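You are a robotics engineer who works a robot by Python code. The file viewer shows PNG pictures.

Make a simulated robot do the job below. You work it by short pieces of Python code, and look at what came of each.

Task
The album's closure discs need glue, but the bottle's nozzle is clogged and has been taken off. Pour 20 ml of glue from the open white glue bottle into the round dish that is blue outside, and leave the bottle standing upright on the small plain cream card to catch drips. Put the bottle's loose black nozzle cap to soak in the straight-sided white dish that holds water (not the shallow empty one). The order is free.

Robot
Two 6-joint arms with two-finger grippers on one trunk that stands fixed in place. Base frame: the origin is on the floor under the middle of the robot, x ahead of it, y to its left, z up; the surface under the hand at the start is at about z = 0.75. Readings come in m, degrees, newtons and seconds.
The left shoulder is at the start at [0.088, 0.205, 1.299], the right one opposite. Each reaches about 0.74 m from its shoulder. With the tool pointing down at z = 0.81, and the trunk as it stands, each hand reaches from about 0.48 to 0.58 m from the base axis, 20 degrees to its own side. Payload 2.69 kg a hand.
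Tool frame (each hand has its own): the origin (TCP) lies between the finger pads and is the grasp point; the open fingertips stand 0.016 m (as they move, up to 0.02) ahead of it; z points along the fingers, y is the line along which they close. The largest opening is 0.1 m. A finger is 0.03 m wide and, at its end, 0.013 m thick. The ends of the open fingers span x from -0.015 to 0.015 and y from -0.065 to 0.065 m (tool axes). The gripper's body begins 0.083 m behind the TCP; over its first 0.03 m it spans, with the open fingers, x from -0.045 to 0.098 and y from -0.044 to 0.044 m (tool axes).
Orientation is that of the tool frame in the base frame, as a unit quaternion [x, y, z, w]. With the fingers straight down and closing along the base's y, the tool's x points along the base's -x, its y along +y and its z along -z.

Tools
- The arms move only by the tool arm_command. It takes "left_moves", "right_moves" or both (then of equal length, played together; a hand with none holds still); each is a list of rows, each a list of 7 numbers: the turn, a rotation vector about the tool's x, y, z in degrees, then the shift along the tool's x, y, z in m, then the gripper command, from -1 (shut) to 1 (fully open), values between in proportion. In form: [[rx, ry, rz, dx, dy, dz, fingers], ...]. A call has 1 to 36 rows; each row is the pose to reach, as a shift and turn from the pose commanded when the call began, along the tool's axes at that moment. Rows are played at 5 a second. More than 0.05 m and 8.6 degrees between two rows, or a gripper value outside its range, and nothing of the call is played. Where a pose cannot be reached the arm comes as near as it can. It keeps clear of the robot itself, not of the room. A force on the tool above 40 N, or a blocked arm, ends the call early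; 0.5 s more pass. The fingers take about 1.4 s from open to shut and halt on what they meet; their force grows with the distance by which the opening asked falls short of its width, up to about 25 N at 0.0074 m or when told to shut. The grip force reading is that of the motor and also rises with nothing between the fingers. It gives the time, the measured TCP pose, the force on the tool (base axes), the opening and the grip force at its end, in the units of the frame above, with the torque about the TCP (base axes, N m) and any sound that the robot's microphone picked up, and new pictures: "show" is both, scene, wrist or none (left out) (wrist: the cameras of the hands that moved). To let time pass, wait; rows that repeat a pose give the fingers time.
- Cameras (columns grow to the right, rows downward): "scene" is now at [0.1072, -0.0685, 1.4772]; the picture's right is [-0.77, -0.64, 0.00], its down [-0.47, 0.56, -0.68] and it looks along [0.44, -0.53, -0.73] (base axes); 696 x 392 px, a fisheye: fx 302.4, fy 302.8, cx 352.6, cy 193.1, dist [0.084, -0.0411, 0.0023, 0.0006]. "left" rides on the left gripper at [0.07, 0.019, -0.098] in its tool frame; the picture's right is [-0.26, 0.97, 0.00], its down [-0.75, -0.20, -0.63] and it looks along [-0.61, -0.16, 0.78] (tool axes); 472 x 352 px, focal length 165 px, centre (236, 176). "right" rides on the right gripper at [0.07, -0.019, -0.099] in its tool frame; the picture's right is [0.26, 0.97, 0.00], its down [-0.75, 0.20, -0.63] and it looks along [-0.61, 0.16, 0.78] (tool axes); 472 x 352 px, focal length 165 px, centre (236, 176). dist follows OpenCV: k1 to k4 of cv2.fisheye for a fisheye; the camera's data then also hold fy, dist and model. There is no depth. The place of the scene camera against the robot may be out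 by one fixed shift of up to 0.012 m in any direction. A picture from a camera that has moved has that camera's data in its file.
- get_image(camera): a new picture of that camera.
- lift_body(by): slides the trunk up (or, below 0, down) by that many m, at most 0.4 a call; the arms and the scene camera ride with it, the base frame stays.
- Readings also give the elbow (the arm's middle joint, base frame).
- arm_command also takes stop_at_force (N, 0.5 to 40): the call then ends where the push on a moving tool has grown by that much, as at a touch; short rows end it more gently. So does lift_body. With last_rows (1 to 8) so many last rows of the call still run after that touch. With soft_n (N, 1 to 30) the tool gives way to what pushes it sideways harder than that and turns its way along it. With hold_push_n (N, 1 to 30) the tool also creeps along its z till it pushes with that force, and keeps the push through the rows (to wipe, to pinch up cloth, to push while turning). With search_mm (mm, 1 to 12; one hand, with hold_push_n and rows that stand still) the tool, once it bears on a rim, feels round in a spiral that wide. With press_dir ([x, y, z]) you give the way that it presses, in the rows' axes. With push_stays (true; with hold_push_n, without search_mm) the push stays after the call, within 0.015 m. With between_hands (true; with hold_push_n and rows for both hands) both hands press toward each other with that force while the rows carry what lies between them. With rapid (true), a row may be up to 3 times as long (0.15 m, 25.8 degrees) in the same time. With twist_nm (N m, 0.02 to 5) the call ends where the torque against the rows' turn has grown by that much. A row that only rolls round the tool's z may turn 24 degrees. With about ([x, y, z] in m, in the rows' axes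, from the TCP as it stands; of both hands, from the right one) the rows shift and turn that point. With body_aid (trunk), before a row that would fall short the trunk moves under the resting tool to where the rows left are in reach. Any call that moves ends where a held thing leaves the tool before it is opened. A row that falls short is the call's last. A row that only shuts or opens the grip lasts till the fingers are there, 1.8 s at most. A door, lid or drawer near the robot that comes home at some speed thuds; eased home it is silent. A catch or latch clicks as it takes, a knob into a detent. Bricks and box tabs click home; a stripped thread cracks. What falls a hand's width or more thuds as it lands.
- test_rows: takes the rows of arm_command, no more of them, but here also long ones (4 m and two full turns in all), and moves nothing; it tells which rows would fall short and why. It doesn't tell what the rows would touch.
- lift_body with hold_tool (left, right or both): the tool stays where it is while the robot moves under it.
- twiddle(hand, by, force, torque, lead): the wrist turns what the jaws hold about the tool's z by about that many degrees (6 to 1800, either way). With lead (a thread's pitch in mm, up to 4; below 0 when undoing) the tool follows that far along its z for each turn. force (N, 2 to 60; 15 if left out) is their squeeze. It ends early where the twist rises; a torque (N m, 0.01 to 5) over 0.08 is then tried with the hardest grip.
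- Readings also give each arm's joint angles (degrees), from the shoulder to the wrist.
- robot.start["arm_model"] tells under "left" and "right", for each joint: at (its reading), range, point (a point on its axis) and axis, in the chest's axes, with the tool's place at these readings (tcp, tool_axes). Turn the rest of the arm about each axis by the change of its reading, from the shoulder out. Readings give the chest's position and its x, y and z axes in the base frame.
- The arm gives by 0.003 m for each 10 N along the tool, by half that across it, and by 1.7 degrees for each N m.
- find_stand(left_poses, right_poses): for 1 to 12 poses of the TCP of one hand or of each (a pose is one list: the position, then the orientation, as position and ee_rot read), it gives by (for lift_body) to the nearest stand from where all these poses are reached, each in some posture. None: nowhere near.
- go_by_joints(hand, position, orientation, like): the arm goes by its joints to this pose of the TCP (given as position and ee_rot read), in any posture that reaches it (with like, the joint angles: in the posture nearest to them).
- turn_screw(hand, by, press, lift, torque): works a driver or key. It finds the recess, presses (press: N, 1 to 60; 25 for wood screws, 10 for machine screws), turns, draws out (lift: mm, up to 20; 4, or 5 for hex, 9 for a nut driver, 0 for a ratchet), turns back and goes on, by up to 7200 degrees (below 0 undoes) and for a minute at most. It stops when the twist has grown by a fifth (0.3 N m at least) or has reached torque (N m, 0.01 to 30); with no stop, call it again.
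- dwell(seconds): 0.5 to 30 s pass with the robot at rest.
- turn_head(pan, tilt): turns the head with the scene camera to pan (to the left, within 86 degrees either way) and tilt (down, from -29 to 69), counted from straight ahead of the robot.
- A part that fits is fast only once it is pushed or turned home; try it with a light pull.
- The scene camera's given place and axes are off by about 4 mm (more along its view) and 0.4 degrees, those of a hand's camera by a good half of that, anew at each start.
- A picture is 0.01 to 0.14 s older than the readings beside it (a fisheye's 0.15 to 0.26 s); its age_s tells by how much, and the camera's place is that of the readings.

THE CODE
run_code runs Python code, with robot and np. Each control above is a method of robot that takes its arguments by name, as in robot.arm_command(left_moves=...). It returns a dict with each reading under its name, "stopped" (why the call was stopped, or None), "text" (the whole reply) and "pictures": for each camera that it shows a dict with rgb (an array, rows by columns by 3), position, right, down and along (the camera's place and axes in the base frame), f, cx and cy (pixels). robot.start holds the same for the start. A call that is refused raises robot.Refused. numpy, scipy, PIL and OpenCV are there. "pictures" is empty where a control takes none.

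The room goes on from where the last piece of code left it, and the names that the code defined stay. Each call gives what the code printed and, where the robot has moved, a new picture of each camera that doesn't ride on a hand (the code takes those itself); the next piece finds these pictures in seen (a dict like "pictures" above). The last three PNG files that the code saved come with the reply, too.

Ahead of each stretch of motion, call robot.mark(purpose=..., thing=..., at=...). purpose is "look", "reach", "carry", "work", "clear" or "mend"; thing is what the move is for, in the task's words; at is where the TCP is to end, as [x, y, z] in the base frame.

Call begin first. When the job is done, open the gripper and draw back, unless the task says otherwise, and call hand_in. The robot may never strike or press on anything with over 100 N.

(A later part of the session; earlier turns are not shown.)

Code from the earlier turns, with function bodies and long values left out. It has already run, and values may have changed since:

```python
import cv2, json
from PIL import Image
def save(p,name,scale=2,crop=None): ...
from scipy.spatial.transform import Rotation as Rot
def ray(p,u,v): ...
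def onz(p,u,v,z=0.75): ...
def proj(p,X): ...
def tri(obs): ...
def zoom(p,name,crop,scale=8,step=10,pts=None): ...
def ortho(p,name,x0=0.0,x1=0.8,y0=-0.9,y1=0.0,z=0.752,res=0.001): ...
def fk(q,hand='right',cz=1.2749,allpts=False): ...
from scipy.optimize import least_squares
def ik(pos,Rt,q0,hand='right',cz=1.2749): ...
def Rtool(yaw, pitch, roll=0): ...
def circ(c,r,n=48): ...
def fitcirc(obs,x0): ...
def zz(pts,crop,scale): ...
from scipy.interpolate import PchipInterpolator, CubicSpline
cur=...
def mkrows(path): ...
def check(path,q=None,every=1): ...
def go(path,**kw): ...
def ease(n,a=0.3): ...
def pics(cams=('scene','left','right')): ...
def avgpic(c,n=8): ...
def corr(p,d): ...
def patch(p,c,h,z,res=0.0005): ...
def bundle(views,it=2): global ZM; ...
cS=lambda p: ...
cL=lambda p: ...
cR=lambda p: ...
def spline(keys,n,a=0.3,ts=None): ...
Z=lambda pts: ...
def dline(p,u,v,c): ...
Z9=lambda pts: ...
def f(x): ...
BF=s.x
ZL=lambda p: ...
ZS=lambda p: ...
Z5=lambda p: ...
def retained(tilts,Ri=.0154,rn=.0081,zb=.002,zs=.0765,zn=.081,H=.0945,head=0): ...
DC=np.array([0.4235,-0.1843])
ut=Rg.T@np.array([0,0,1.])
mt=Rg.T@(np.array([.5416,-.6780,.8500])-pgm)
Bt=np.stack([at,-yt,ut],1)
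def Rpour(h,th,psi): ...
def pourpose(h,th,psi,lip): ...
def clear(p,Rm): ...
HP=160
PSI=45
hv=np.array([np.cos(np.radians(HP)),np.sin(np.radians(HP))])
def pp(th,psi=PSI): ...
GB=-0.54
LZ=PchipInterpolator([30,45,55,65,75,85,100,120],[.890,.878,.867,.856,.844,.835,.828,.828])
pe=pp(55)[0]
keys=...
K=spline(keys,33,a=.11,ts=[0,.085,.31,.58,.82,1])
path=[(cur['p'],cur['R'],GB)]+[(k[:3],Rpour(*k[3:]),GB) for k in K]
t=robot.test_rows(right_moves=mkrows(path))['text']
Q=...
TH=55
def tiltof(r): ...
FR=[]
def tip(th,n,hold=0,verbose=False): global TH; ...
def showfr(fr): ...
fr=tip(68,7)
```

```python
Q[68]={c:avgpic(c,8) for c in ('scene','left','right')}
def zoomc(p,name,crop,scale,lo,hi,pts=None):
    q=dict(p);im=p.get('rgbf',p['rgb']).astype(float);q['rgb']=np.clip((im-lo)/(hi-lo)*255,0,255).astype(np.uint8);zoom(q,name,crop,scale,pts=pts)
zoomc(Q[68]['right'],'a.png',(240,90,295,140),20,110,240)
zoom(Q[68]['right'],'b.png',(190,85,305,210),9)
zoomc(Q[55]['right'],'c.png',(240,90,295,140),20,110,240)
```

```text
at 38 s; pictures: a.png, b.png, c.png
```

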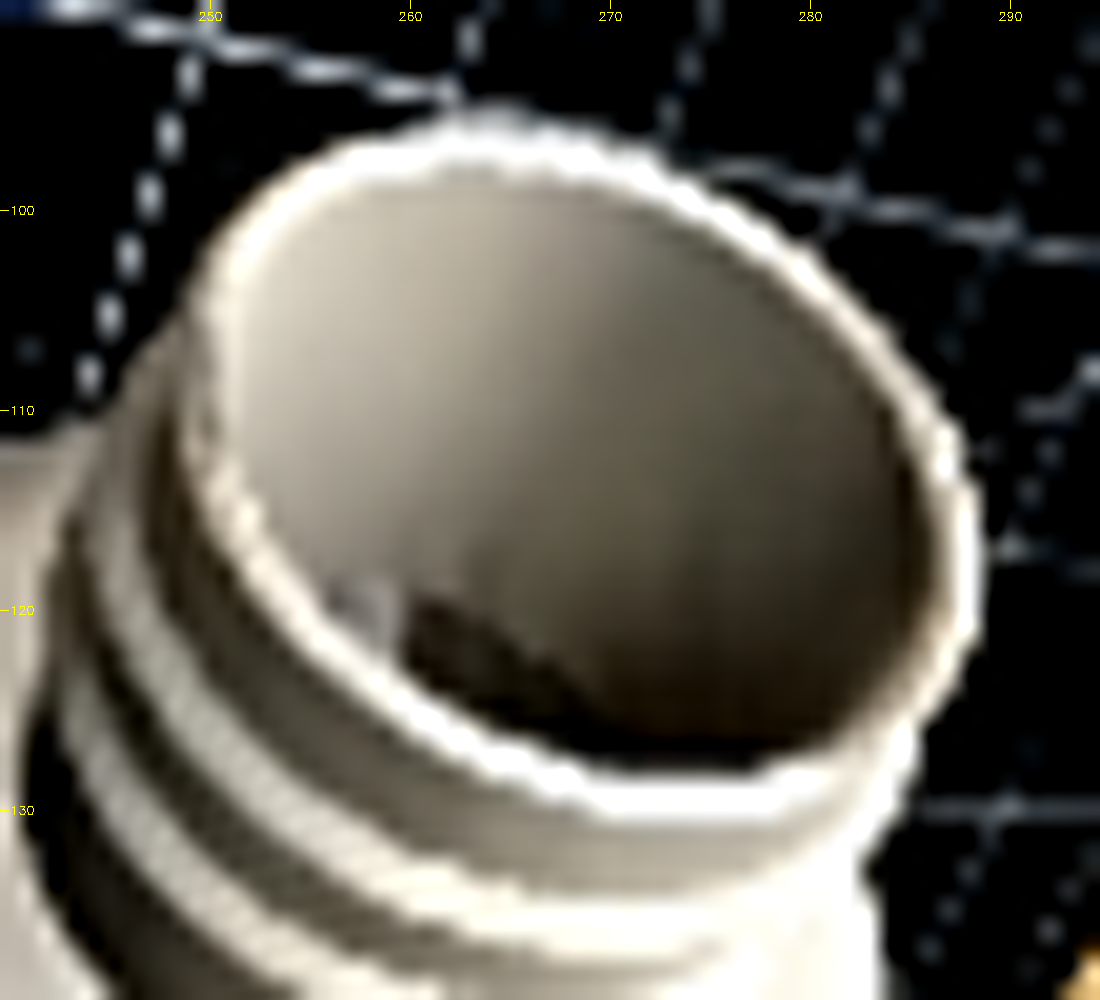

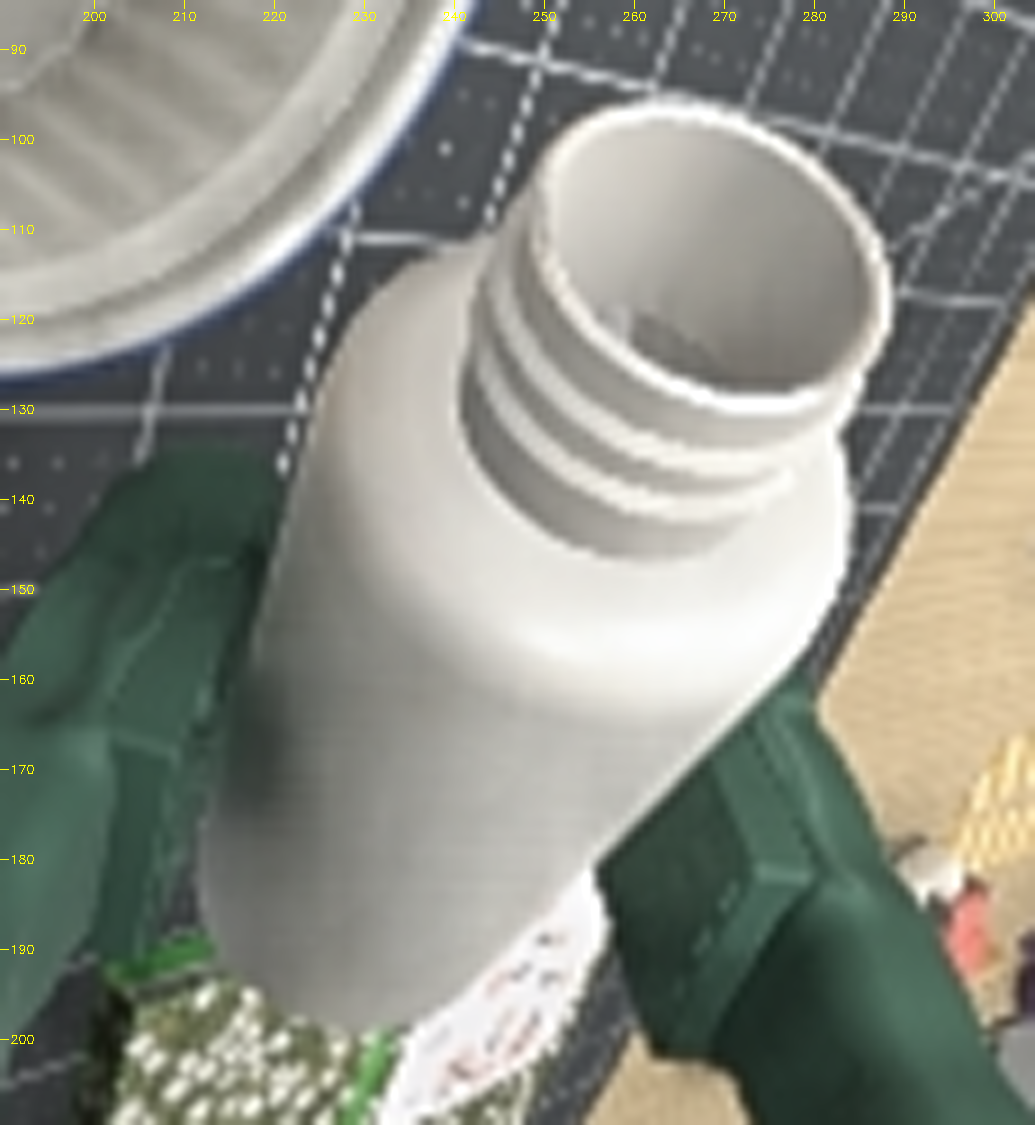

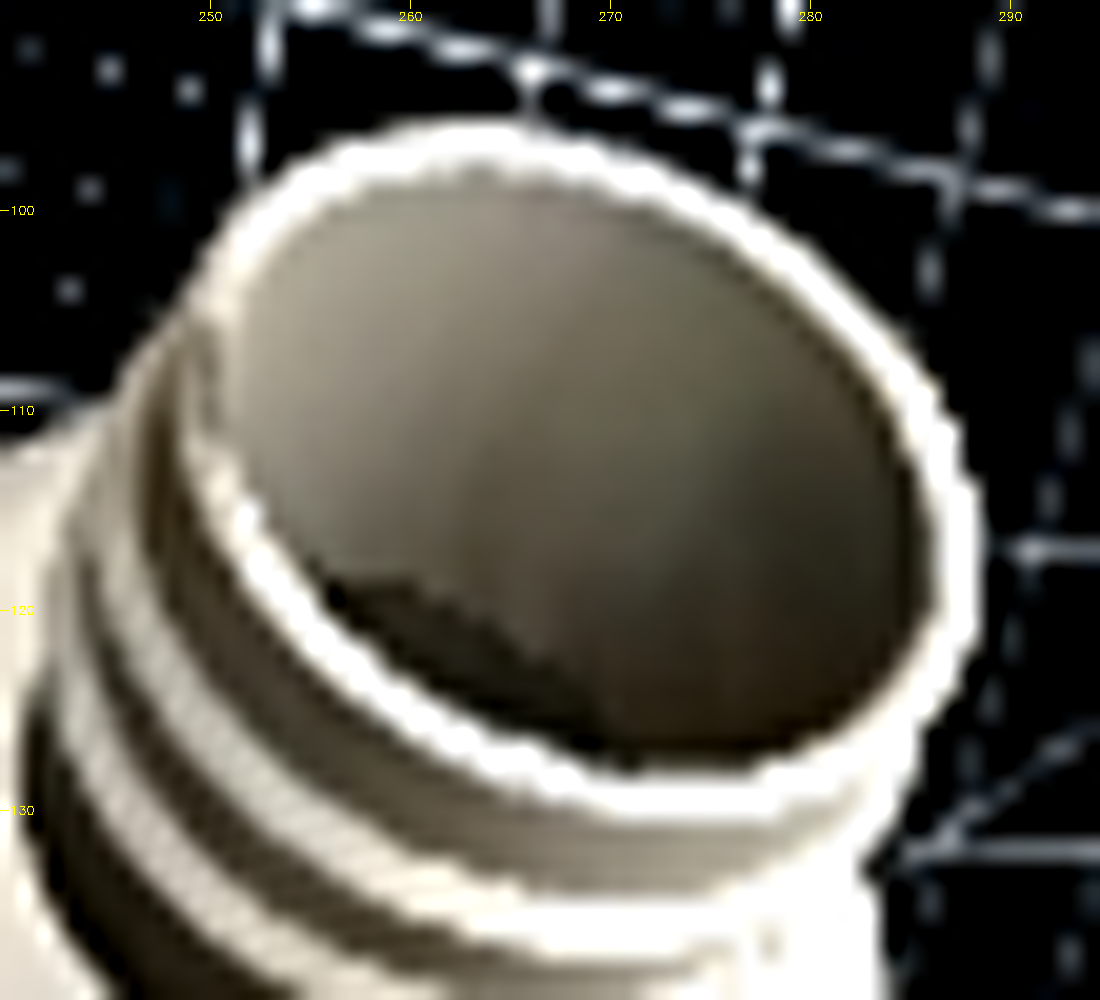

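```python
r68=FR[-1]['r'];R68=Rot.from_quat(r68['right_ee_rot']).as_matrix();p68=np.array(r68['right_position'])
c=cR(FR[-1]['right'])
CT=dict(c);CT['position']=R68.T@(c['position']-p68)
for k in('right','down','along'):CT[k]=R68.T@c[k]
sd=Z9([(308,430),(285,520),(255,640),(780,690),(700,770),(610,852),(530,935)])
ba=Z9([(198,895),(218,958),(268,1008),(335,1033),(400,1030)])
mo=Z9([(530,215),(558,142),(615,106),(685,99),(775,126),(855,196),(893,295),(866,372),(785,410),(695,403),(605,355),(550,288)])
nb=Z9([(459,385),(477,455),(532,520),(602,554),(670,560),(730,537)])
def bframe(x):
    Bm=Rot.from_rotvec(Bt[:,0]*x[3]+Bt[:,1]*x[4]).as_matrix()@Bt;m=mt+x[:3]
    cb=dict(CT);cb['position']=Bm.T@(CT['position']-m)
    for k in('right','down','along'):cb[k]=Bm.T@CT[k]
    return cb,Bm,m
def f(x):
    cb,_,_=bframe(x);e=[dline(cb,*p,np.zeros(2))-BF[2] for p in sd]
    for pts,z,rr in((ba,BF[9]-BF[3],BF[2]-.0004),(mo,0,BF[4]),(nb,BF[6]-BF[3],BF[7])):
        e+=[np.linalg.norm(onz(cb,*p,z)[:2])-rr for p in pts]
    return np.array(e)
s=least_squares(f,np.zeros(5),x_scale=.001);print(s.x,np.std(s.fun))
CB,BM,MM=bframe(s.x)
def hitcyl(cb,u,v,rr):
    o,d=ray(cb,u,v);A=d[:2]@d[:2];b=o[:2]@d[:2];cc=o[:2]@o[:2]-rr*rr
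    return o+d*(-b+np.sqrt(b*b-A*cc))/A
def volat(r,u,v,rr,Ri):
    up=BM.T@Rot.from_quat(r['right_ee_rot']).as_matrix().T@[0,0,1];th=np.degrees(np.arccos(up[2]))
    X=hitcyl(CB,u,v,rr);head=X@up+.0081*np.sin(np.radians(th))
    return th,X,head,retained([th],Ri=Ri,head=head)
for Ri in(.0145,.0153,.016):print(Ri,volat(r68,259.6,121,Ri,Ri))
print(hitcyl(CB,259.6,118.7,.0081))
```

```text
[ 0.0012 -0.0033 -0.0011  0.0037 -0.0011] 0.00014401026439766947
0.0145 (np.float64(67.94413988599855), array([ 0.0142, -0.0027, -0.0213]), np.float64(-0.00808691212207904), array([33.3679]))
0.0153 (np.float64(67.94413988599855), array([ 0.015 , -0.0029, -0.0221]), np.float64(-0.008726241879926003), array([35.9017]))
0.016 (np.float64(67.94413988599855), array([ 0.0157, -0.0032, -0.0228]), np.float64(-0.00928523353589776), array([38.0674]))
[ 0.0081 -0.0001 -0.0133]
at 38 s; pictures: none, as the robot has not moved
```

```python
fr=tip(75,6)
Q[75]={c:avgpic(c,4) for c in ('right','scene','left')}
showfr(fr);zoomc(Q[75]['right'],'b.png',(240,90,295,140),20,110,240)
```

```text
t 41.5 tilt 74.89 None [0.1, 0.4, -0.5] 0.0293
at 42 s; pictures: scene, a.png, c.png, b.png
```

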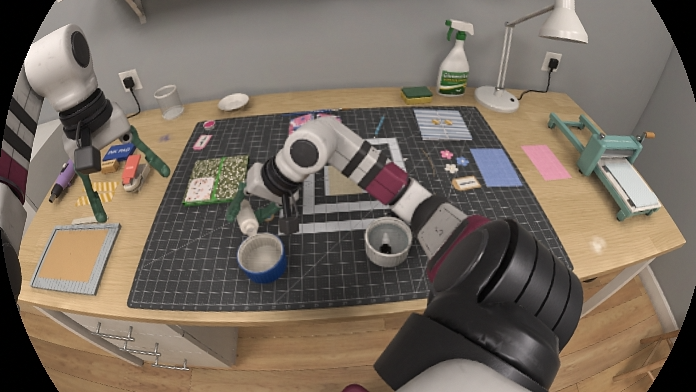

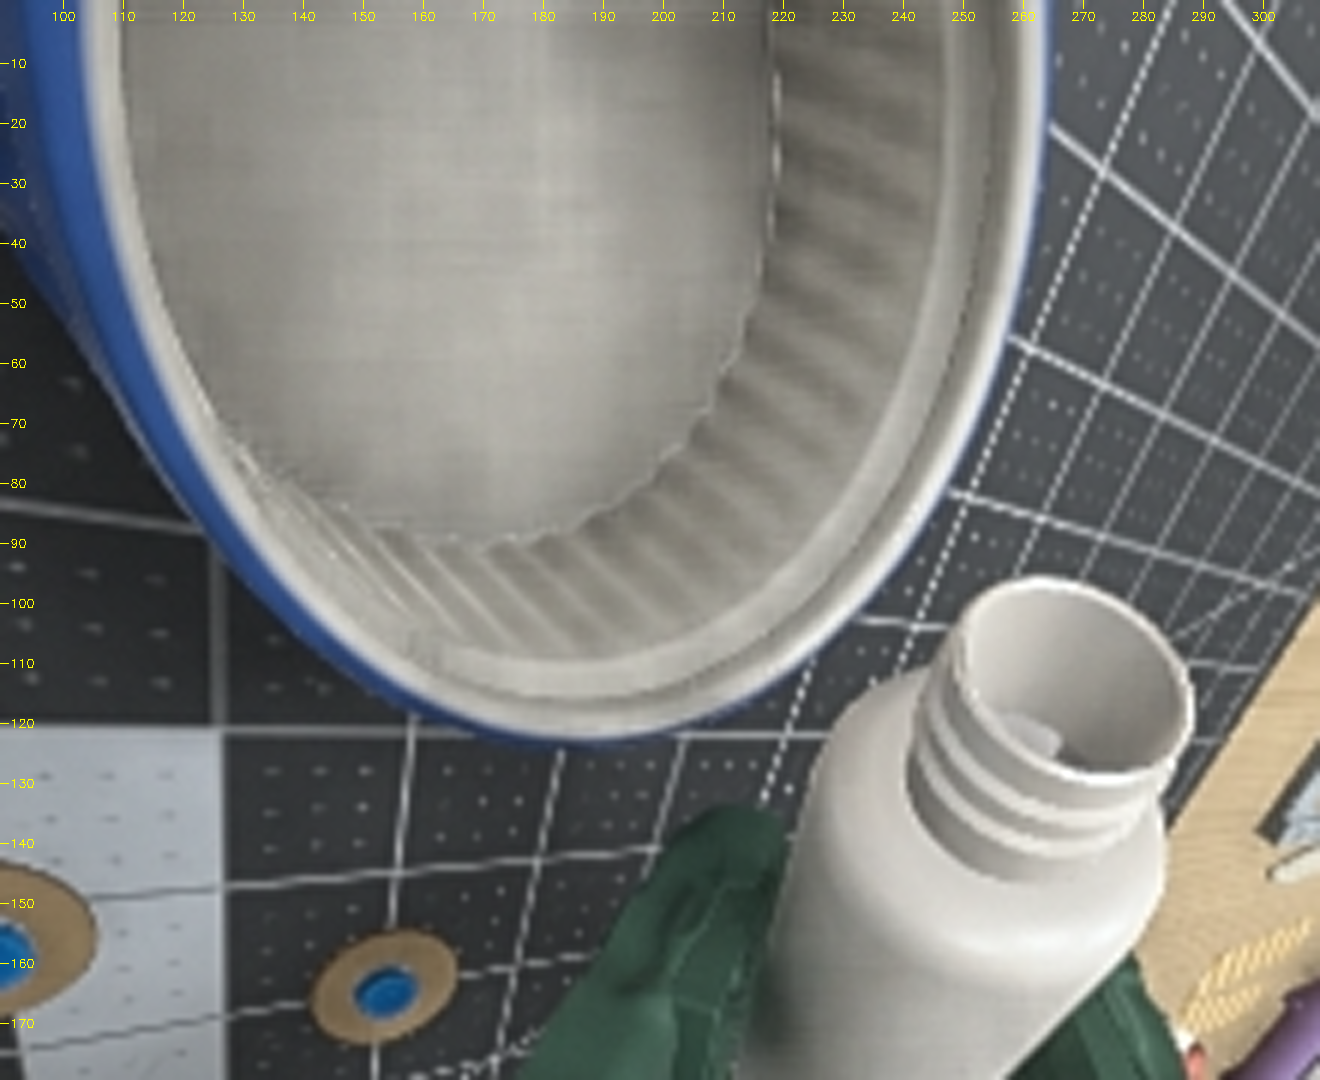

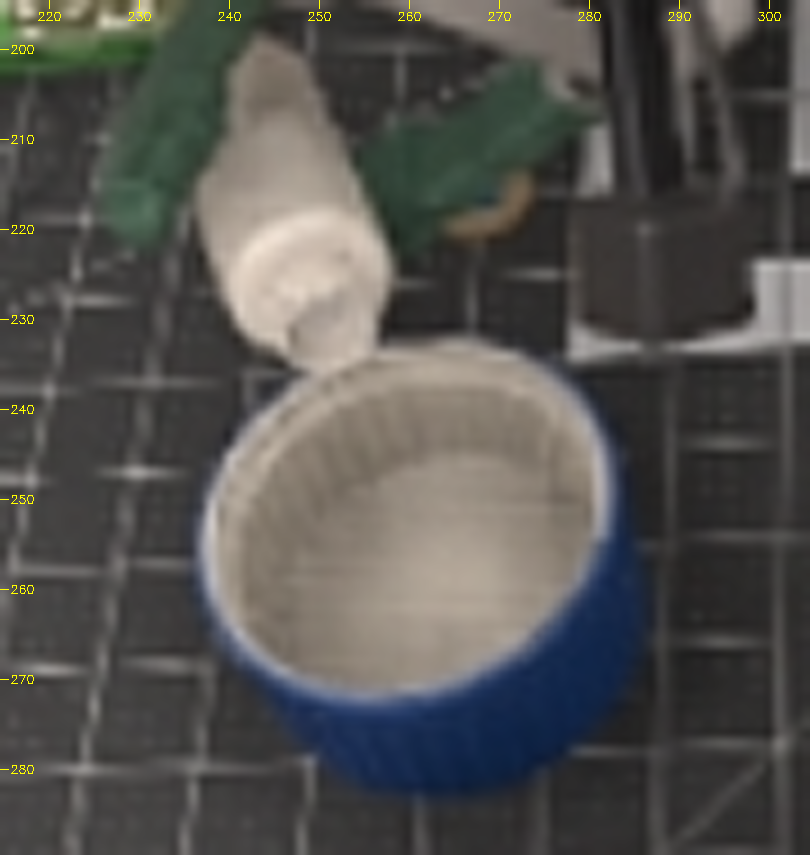

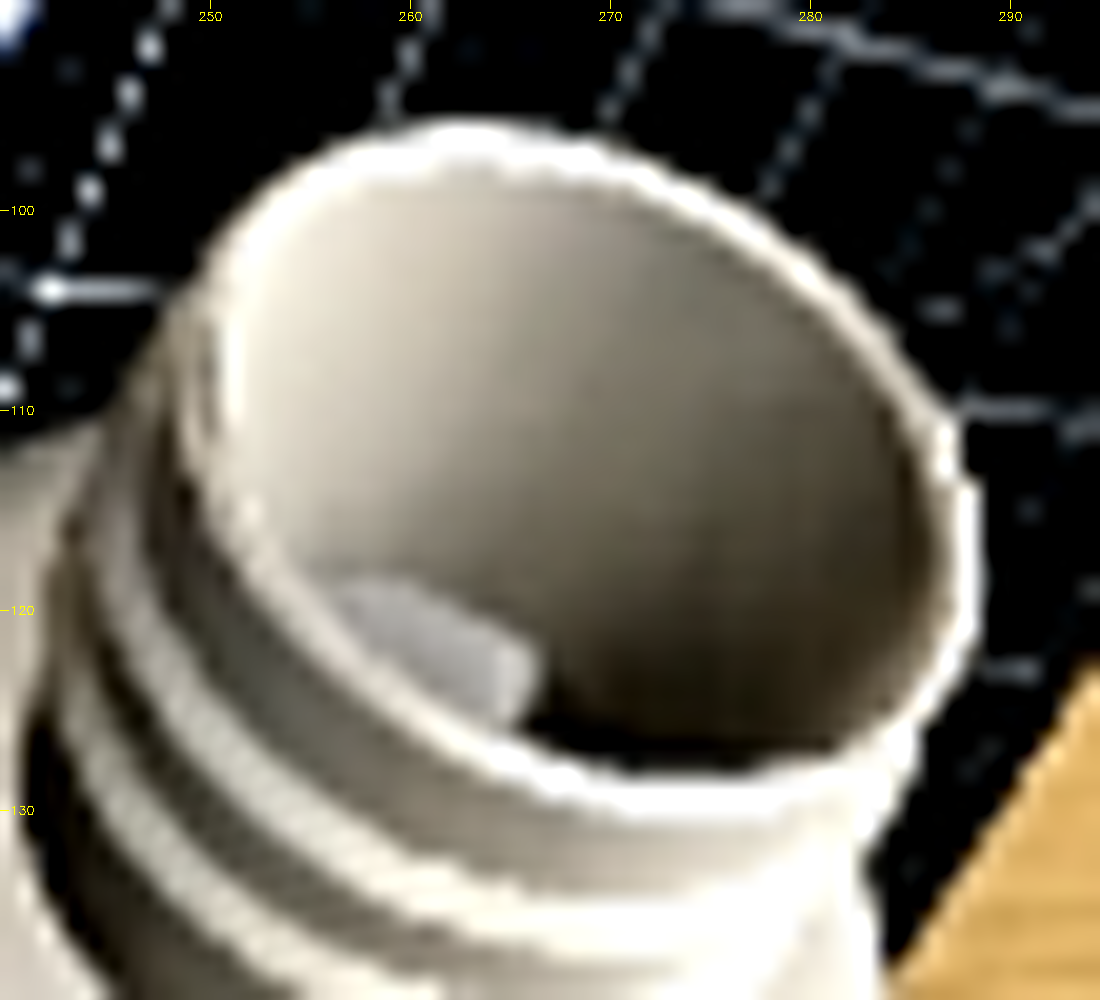

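```python
Q[75]={c:avgpic(c,6) for c in ('right','scene','left')}
zoomc(Q[75]['right'],'b.png',(240,90,295,140),20,110,240)
for Ri in(.0145,.0153,.016):print(Ri,volat(FR[-1]['r'],266.4,124,Ri,Ri),volat(FR[-1]['r'],264.3,124,Ri,Ri))
```

```text
0.0145 (np.float64(74.69211749261332), array([ 0.0128, -0.0068, -0.0207]), np.float64(-0.0017811594805538285), array([34.8202])) (np.float64(74.69211749261332), array([ 0.0133, -0.0058, -0.0216]), np.float64(-0.002988679535061019), array([32.4479]))
0.0153 (np.float64(74.69211749261332), array([ 0.0136, -0.0071, -0.0215]), np.float64(-0.0022987045986579725), array([37.2949])) (np.float64(74.69211749261332), array([ 0.014 , -0.0061, -0.0224]), np.float64(-0.0035165627253521837), array([34.6731]))
0.016 (np.float64(74.69211749261332), array([ 0.0142, -0.0073, -0.0222]), np.float64(-0.0027513119659579137), array([39.4209])) (np.float64(74.69211749261332), array([ 0.0147, -0.0063, -0.0231]), np.float64(-0.003978406364663838), array([36.6014]))
at 45 s; pictures: b.png
```

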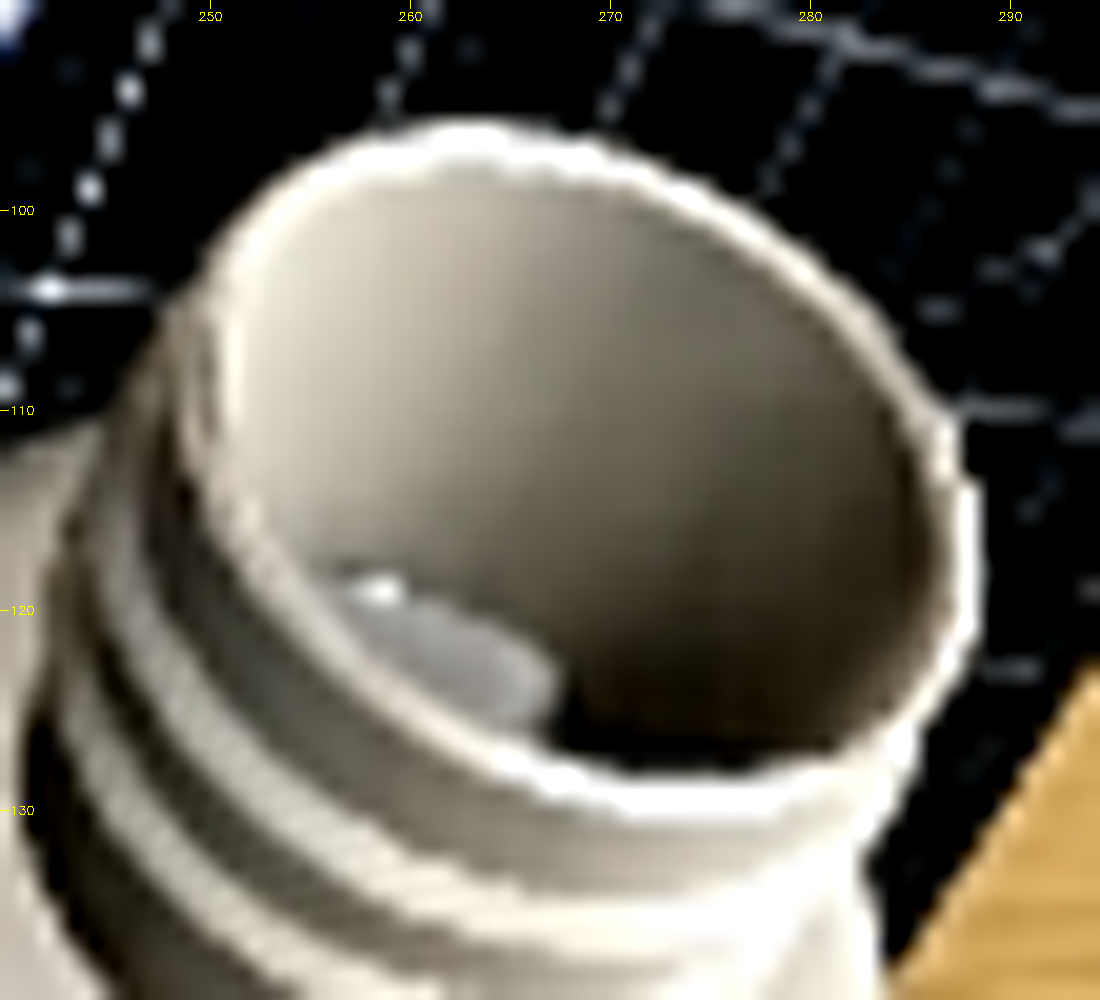

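```python
def snap():
    r=robot.get_image(camera='right');fr={'right':r['pictures']['right'],'t':r.get('time_s'),'r':FR[-1]['r'],'th':FR[-1]['th']}
    for c in('left','scene'):fr[c]=robot.get_image(camera=c)['pictures'][c]
    FR.append(fr);return fr
def sheet(frs,name):
    rows=[]
    for fr in frs:
        a=cv2.resize(fr['right']['rgb'][0:140,90:310],None,fx=3,fy=3,interpolation=cv2.INTER_CUBIC)
        n=np.clip((fr['right']['rgb'][93:135,246:291].astype(float)-110)/130*255,0,255).astype(np.uint8);n=cv2.resize(n,None,fx=10,fy=10,interpolation=cv2.INTER_CUBIC)
        b=cv2.resize(fr['left']['rgb'][2:86,100:180],None,fx=5,fy=5,interpolation=cv2.INTER_CUBIC)
        c=cv2.resize(fr['scene']['rgb'][220:280,232:290],None,fx=7,fy=7,interpolation=cv2.INTER_CUBIC)
        im=np.ascontiguousarray(np.hstack([a,n,b,c]));cv2.putText(im,'t=%s th=%.1f'%(fr['t'],fr['th']),(5,410),0,.7,(255,255,0),2);rows.append(im)
    Image.fromarray(np.vstack(rows)).save(name)
import time
tip(80,8);time.sleep(1);snap()
sheet(FR[-2:],'a.png')
```

```text
t 48.7 tilt 79.69 None [0.0, 0.3, -1.4] 0.0293
at 50 s; pictures: scene, a.png
```

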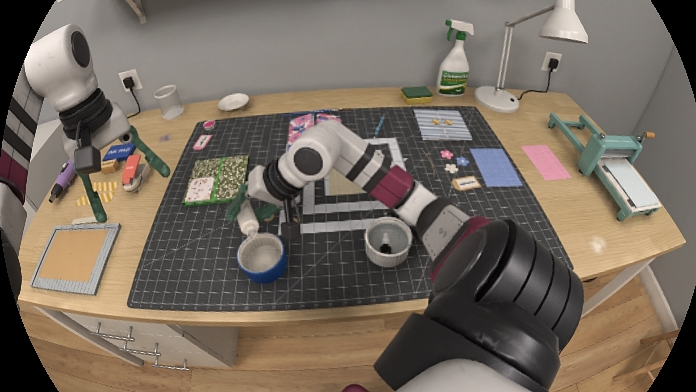

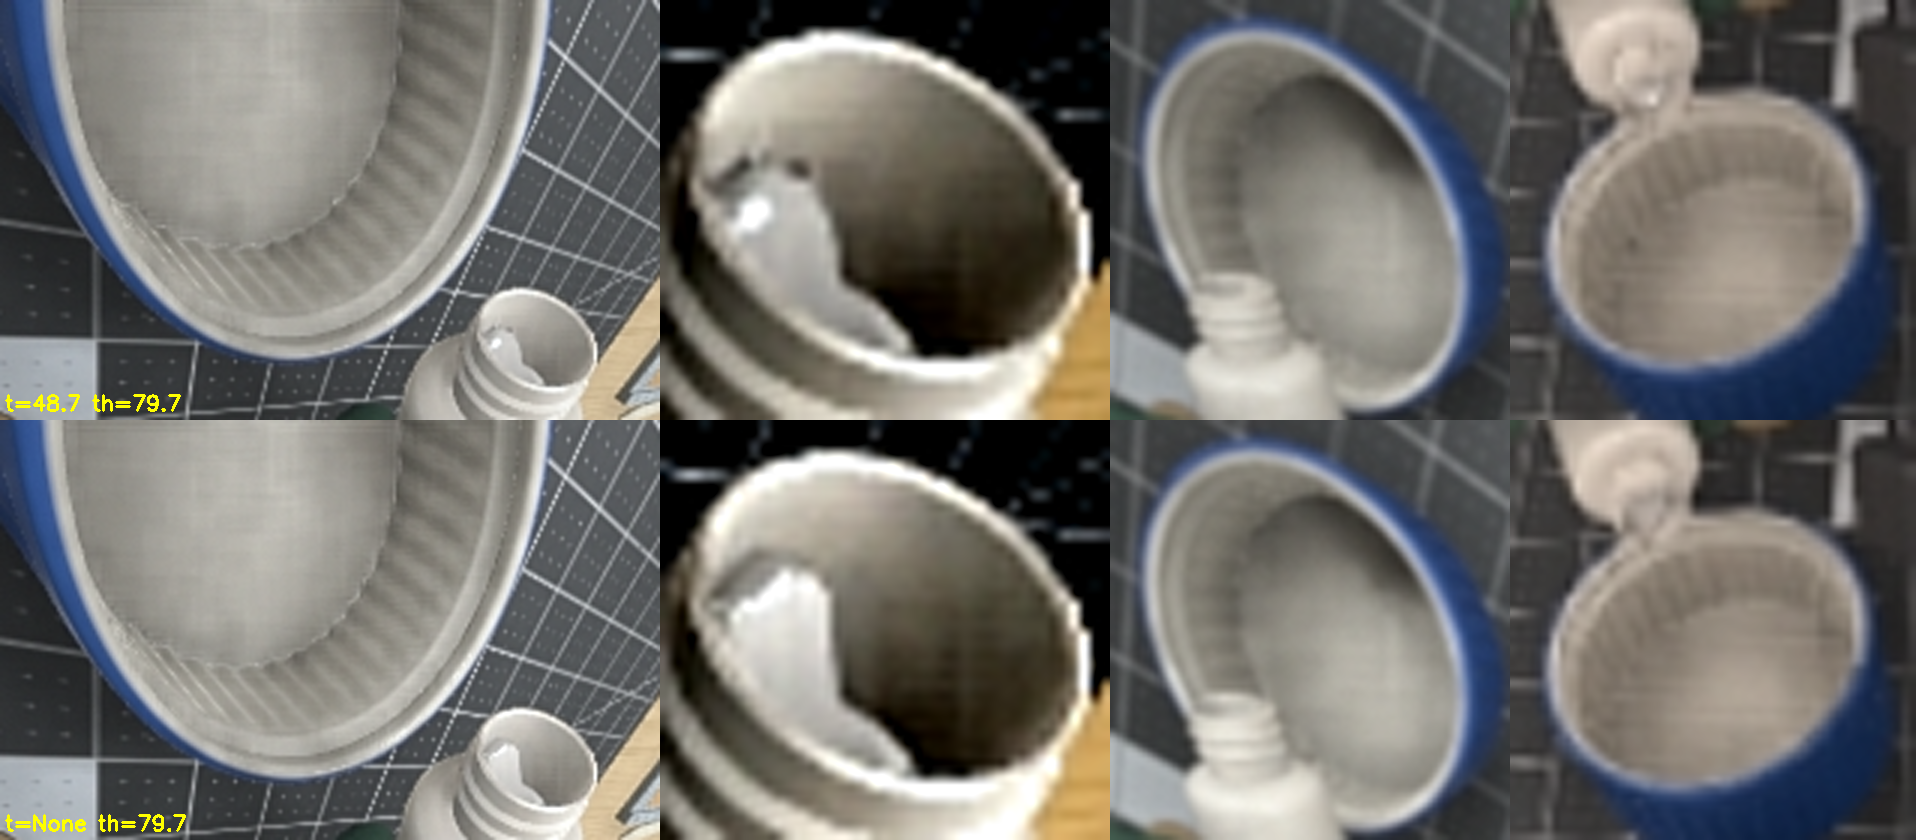

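```python
snap();tip(84,6);time.sleep(1.5);snap()
sheet(FR[-3:],'a.png')
```

```text
t 53.8 tilt 84.07 None [-0.2, 0.4, -1.8] 0.0293
at 55 s; pictures: scene, a.png
```

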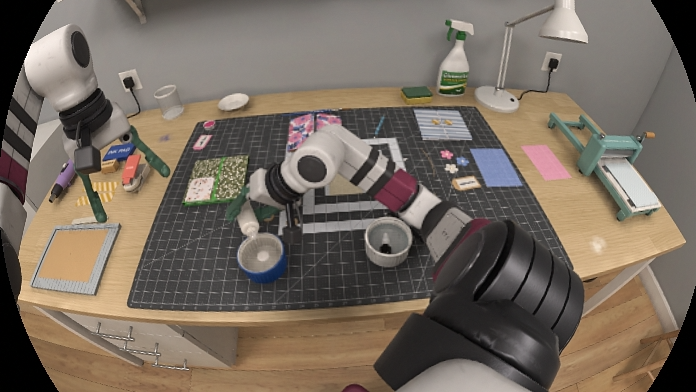

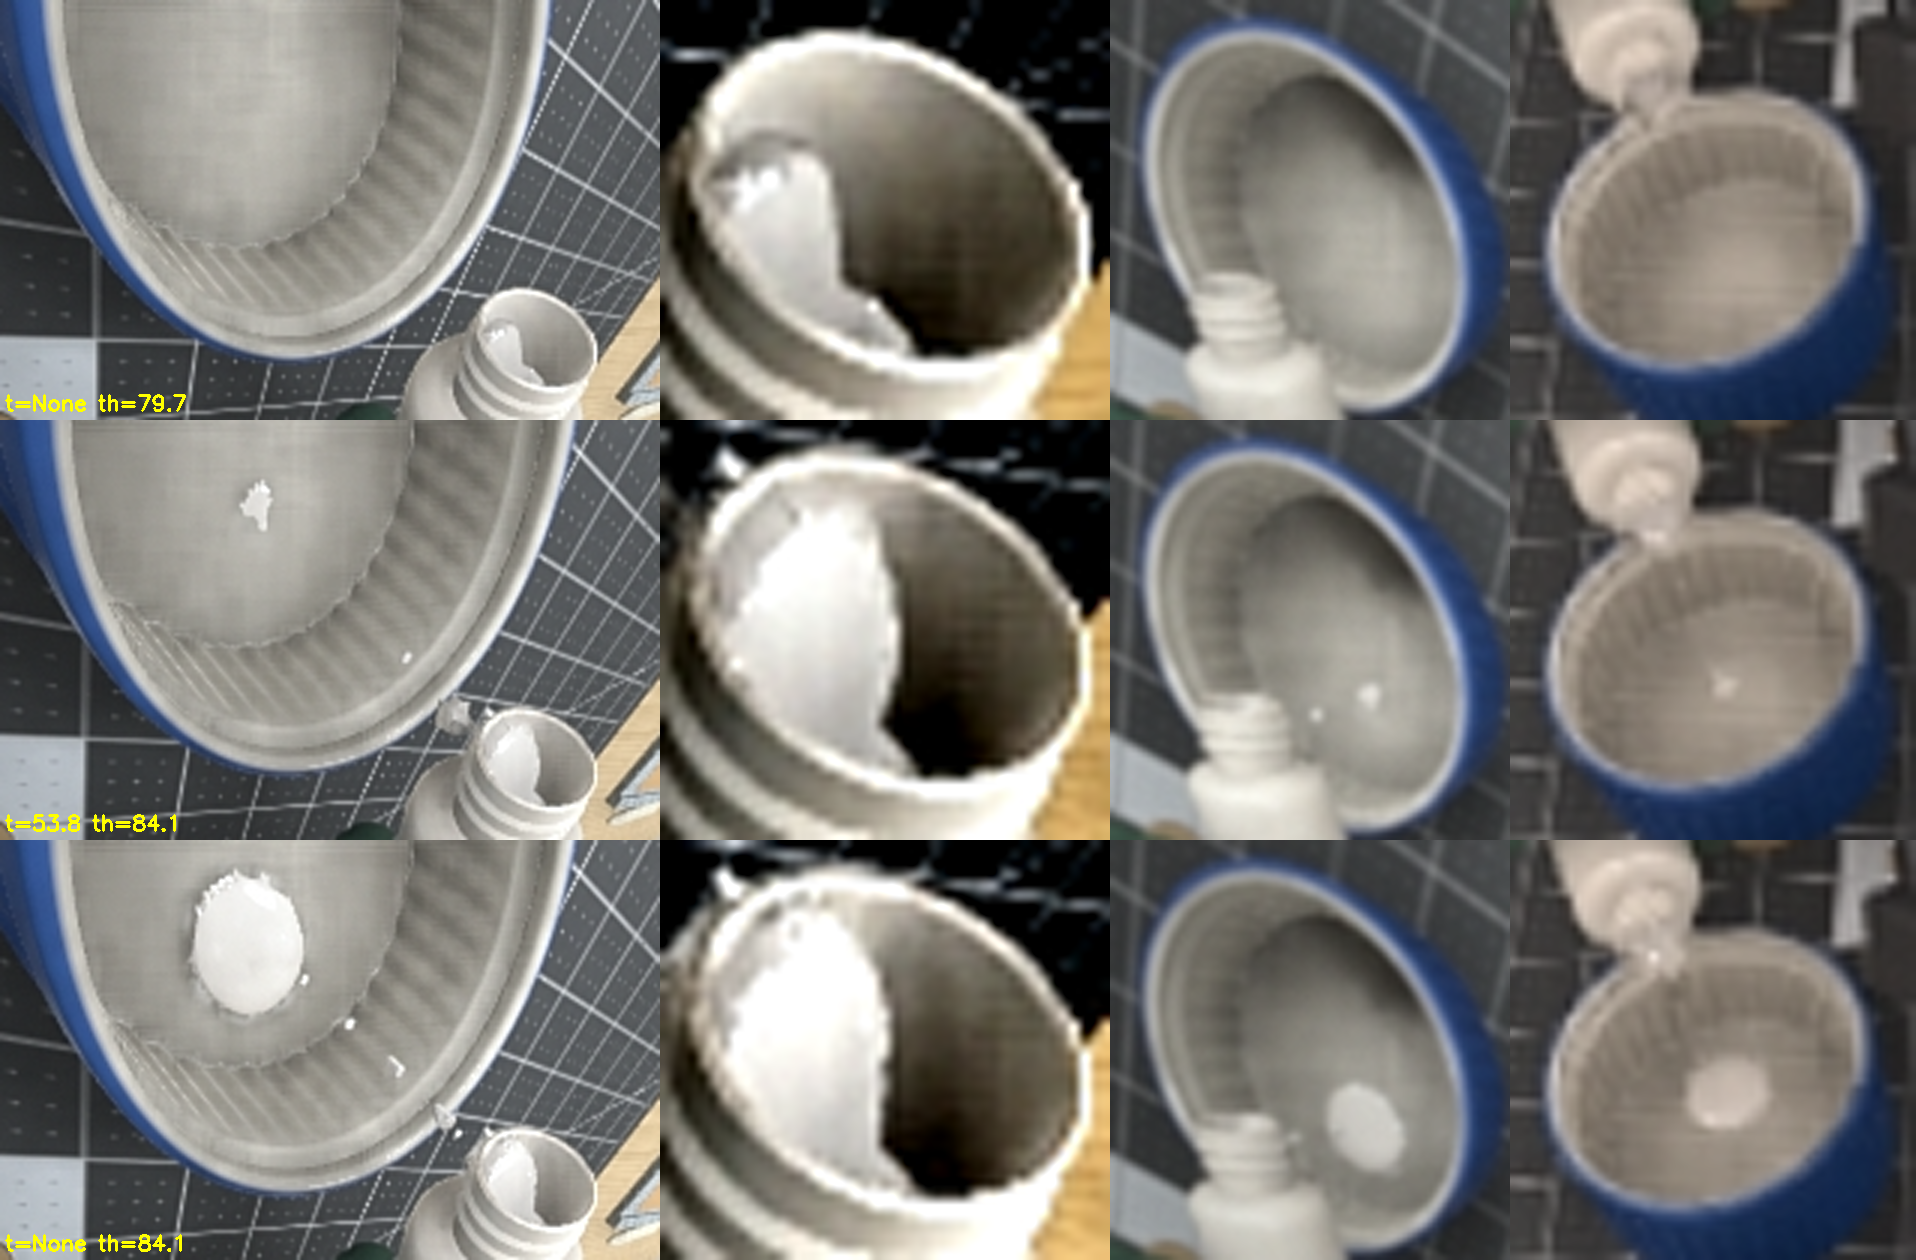

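```python
snap();tip(88,6);time.sleep(2);snap()
sheet(FR[-3:],'a.png')
i80=[i for i,f_ in enumerate(FR) if 79<f_['th']<81][-1]
print('before flow',volat(FR[i80]['r'],263.5,120.5,.0081,.0153),volat(FR[i80]['r'],262.8,112,.0081,.0153))
print('84',volat(FR[i80+1]['r'],268,123,.0081,.0153))
```

```text
t 59.1 tilt 87.92 None [-0.6, 0.0, -0.3] 0.0293
before flow (np.float64(79.49038975511212), array([ 0.0078, -0.0023, -0.0135]), np.float64(0.001735995886501208), array([36.8987])) (np.float64(79.49038975511212), array([ 0.0081,  0.0001, -0.0084]), np.float64(0.0007405034184763577), array([34.4819]))
84 (np.float64(83.87321104446217), array([ 0.0065, -0.0048, -0.0131]), np.float64(0.005426062724841278), array([36.6086]))
at 61 s; pictures: scene, a.png
```

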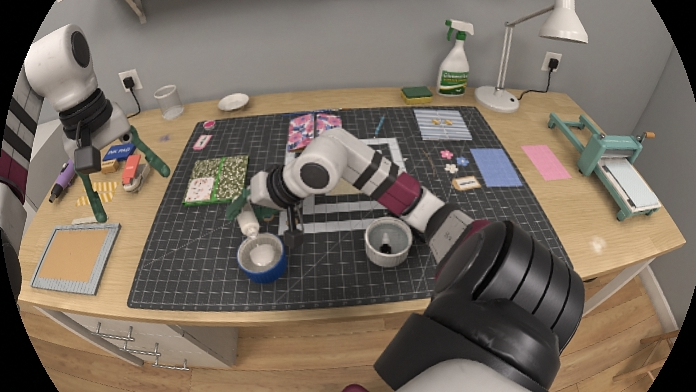

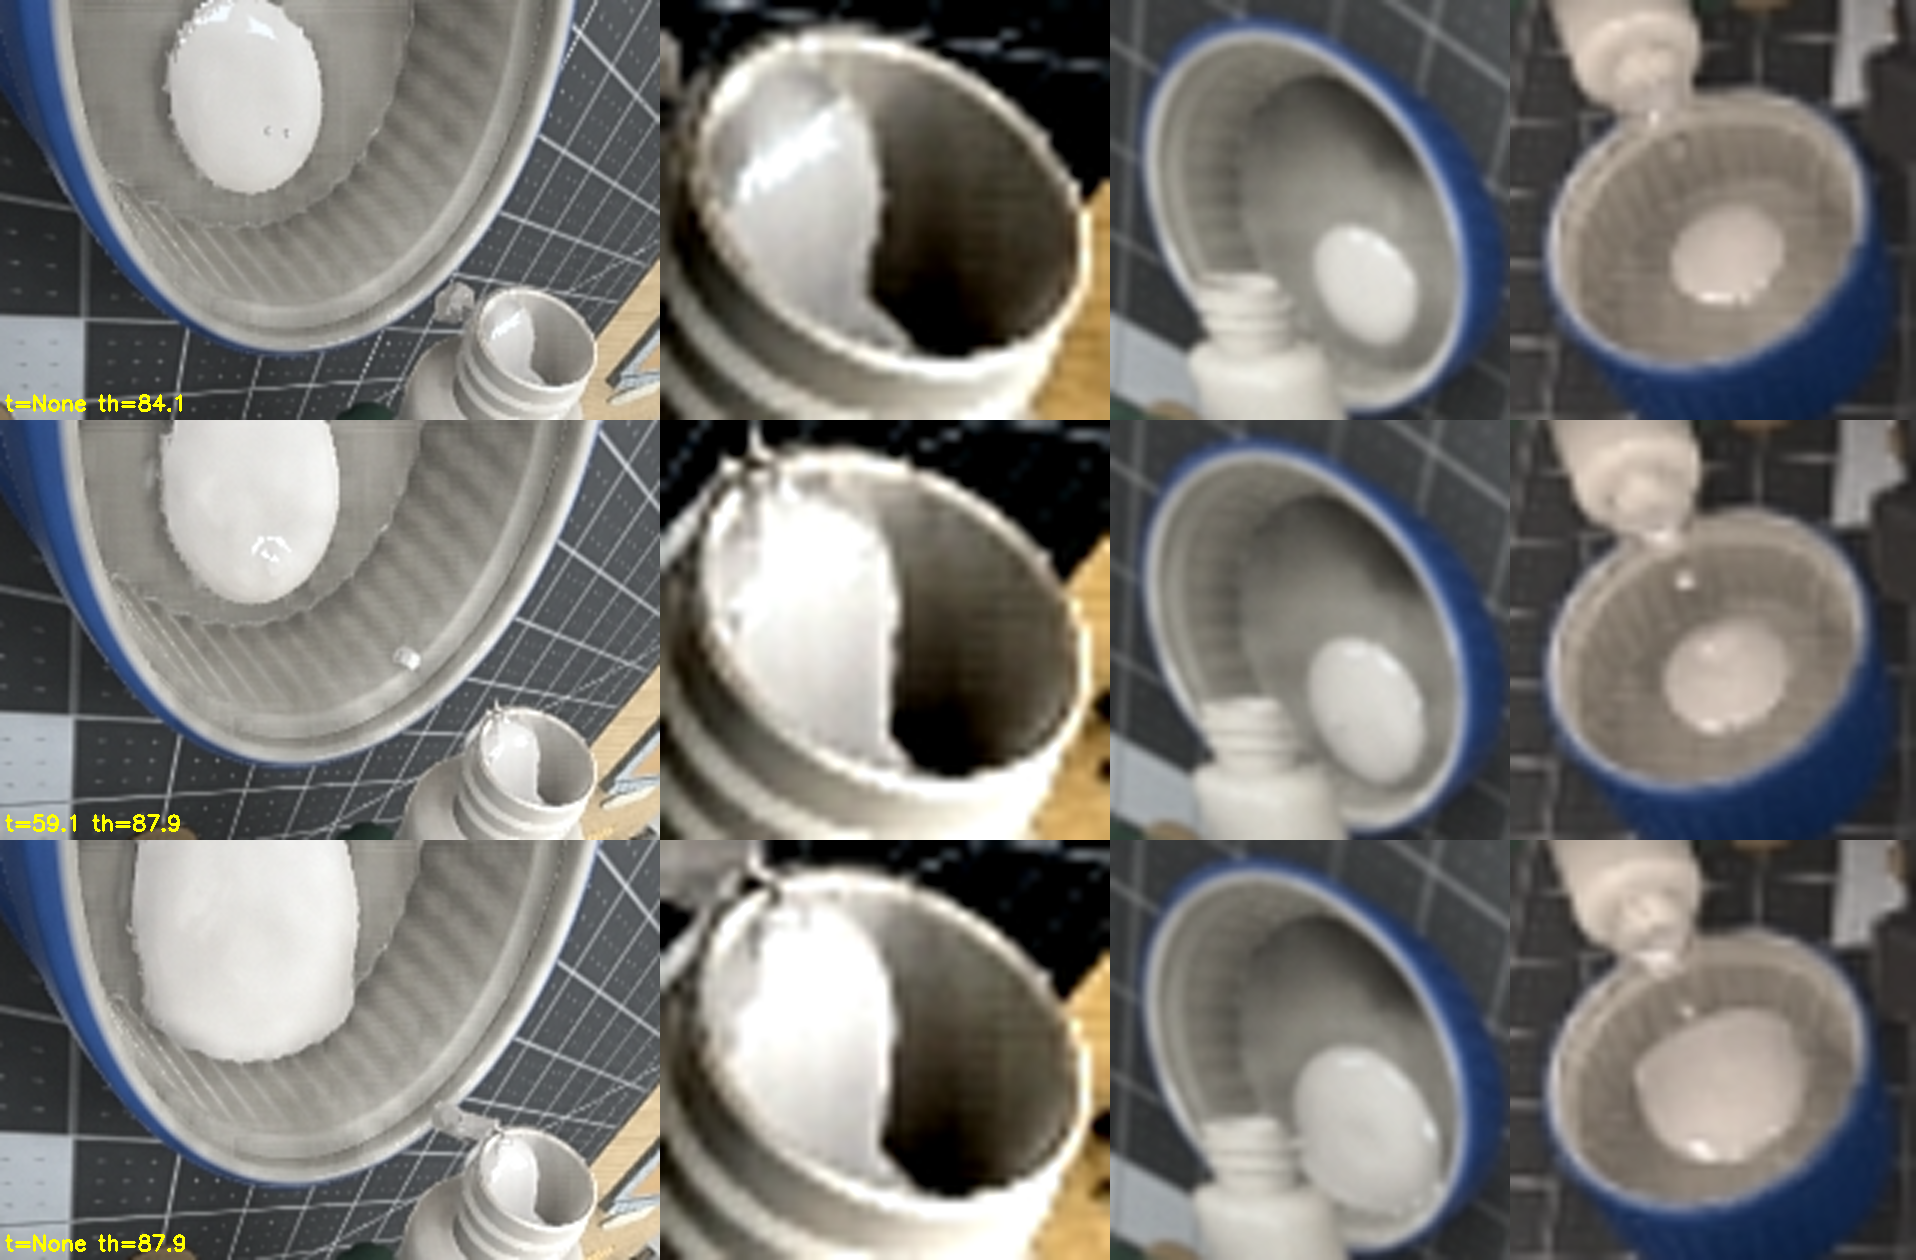

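```python
def neckedge(fr,v=120):
    g=fr['right']['rgb'][v-1:v+2,:,2].astype(float).mean(0);us=np.arange(258,278);d=g[us]-g[us+1]
    i=int(np.clip(d.argmax(),1,len(d)-2));w=np.maximum(d[i-1:i+2],0)
    return float((w*(us[i-1:i+2]+.5)).sum()/w.sum())
def rep(fr):
    u=neckedge(fr);th,X,head,V=volat(fr['r'],u,120,.0081,.0153)
    print('t',fr['t'],'tilt %.1f edge %.2f head %.2f mm V %.1f'%(th,u,head*1e3,V[0]));return V[0]
def wait(sec):
    r=robot.dwell(seconds=sec);fr=snap();fr['t']=r['time_s'];fr['r']=r;fr['th']=tiltof(r);print(r.get('right_mean force'));return fr
snap();wait(3)
for f_ in FR[i80:]:rep(f_)
sheet(FR[-2:],'a.png')
```

```text
[-0.03, 0.1, -0.51]
t None tilt 79.5 edge 263.72 head 1.78 mm V 37.0
t 53.8 tilt 83.9 edge 268.57 head 5.06 mm V 35.7
t None tilt 83.9 edge 267.73 head 4.66 mm V 34.7
t None tilt 83.9 edge 266.36 head 4.02 mm V 33.0
t 59.1 tilt 87.7 edge 268.69 head 5.87 mm V 29.1
t None tilt 87.7 edge 268.04 head 5.58 mm V 28.4
t None tilt 87.7 edge 266.74 head 5.00 mm V 26.9
t 66.6 tilt 87.6 edge 265.50 head 4.45 mm V 25.7
at 67 s; pictures: scene, a.png
```

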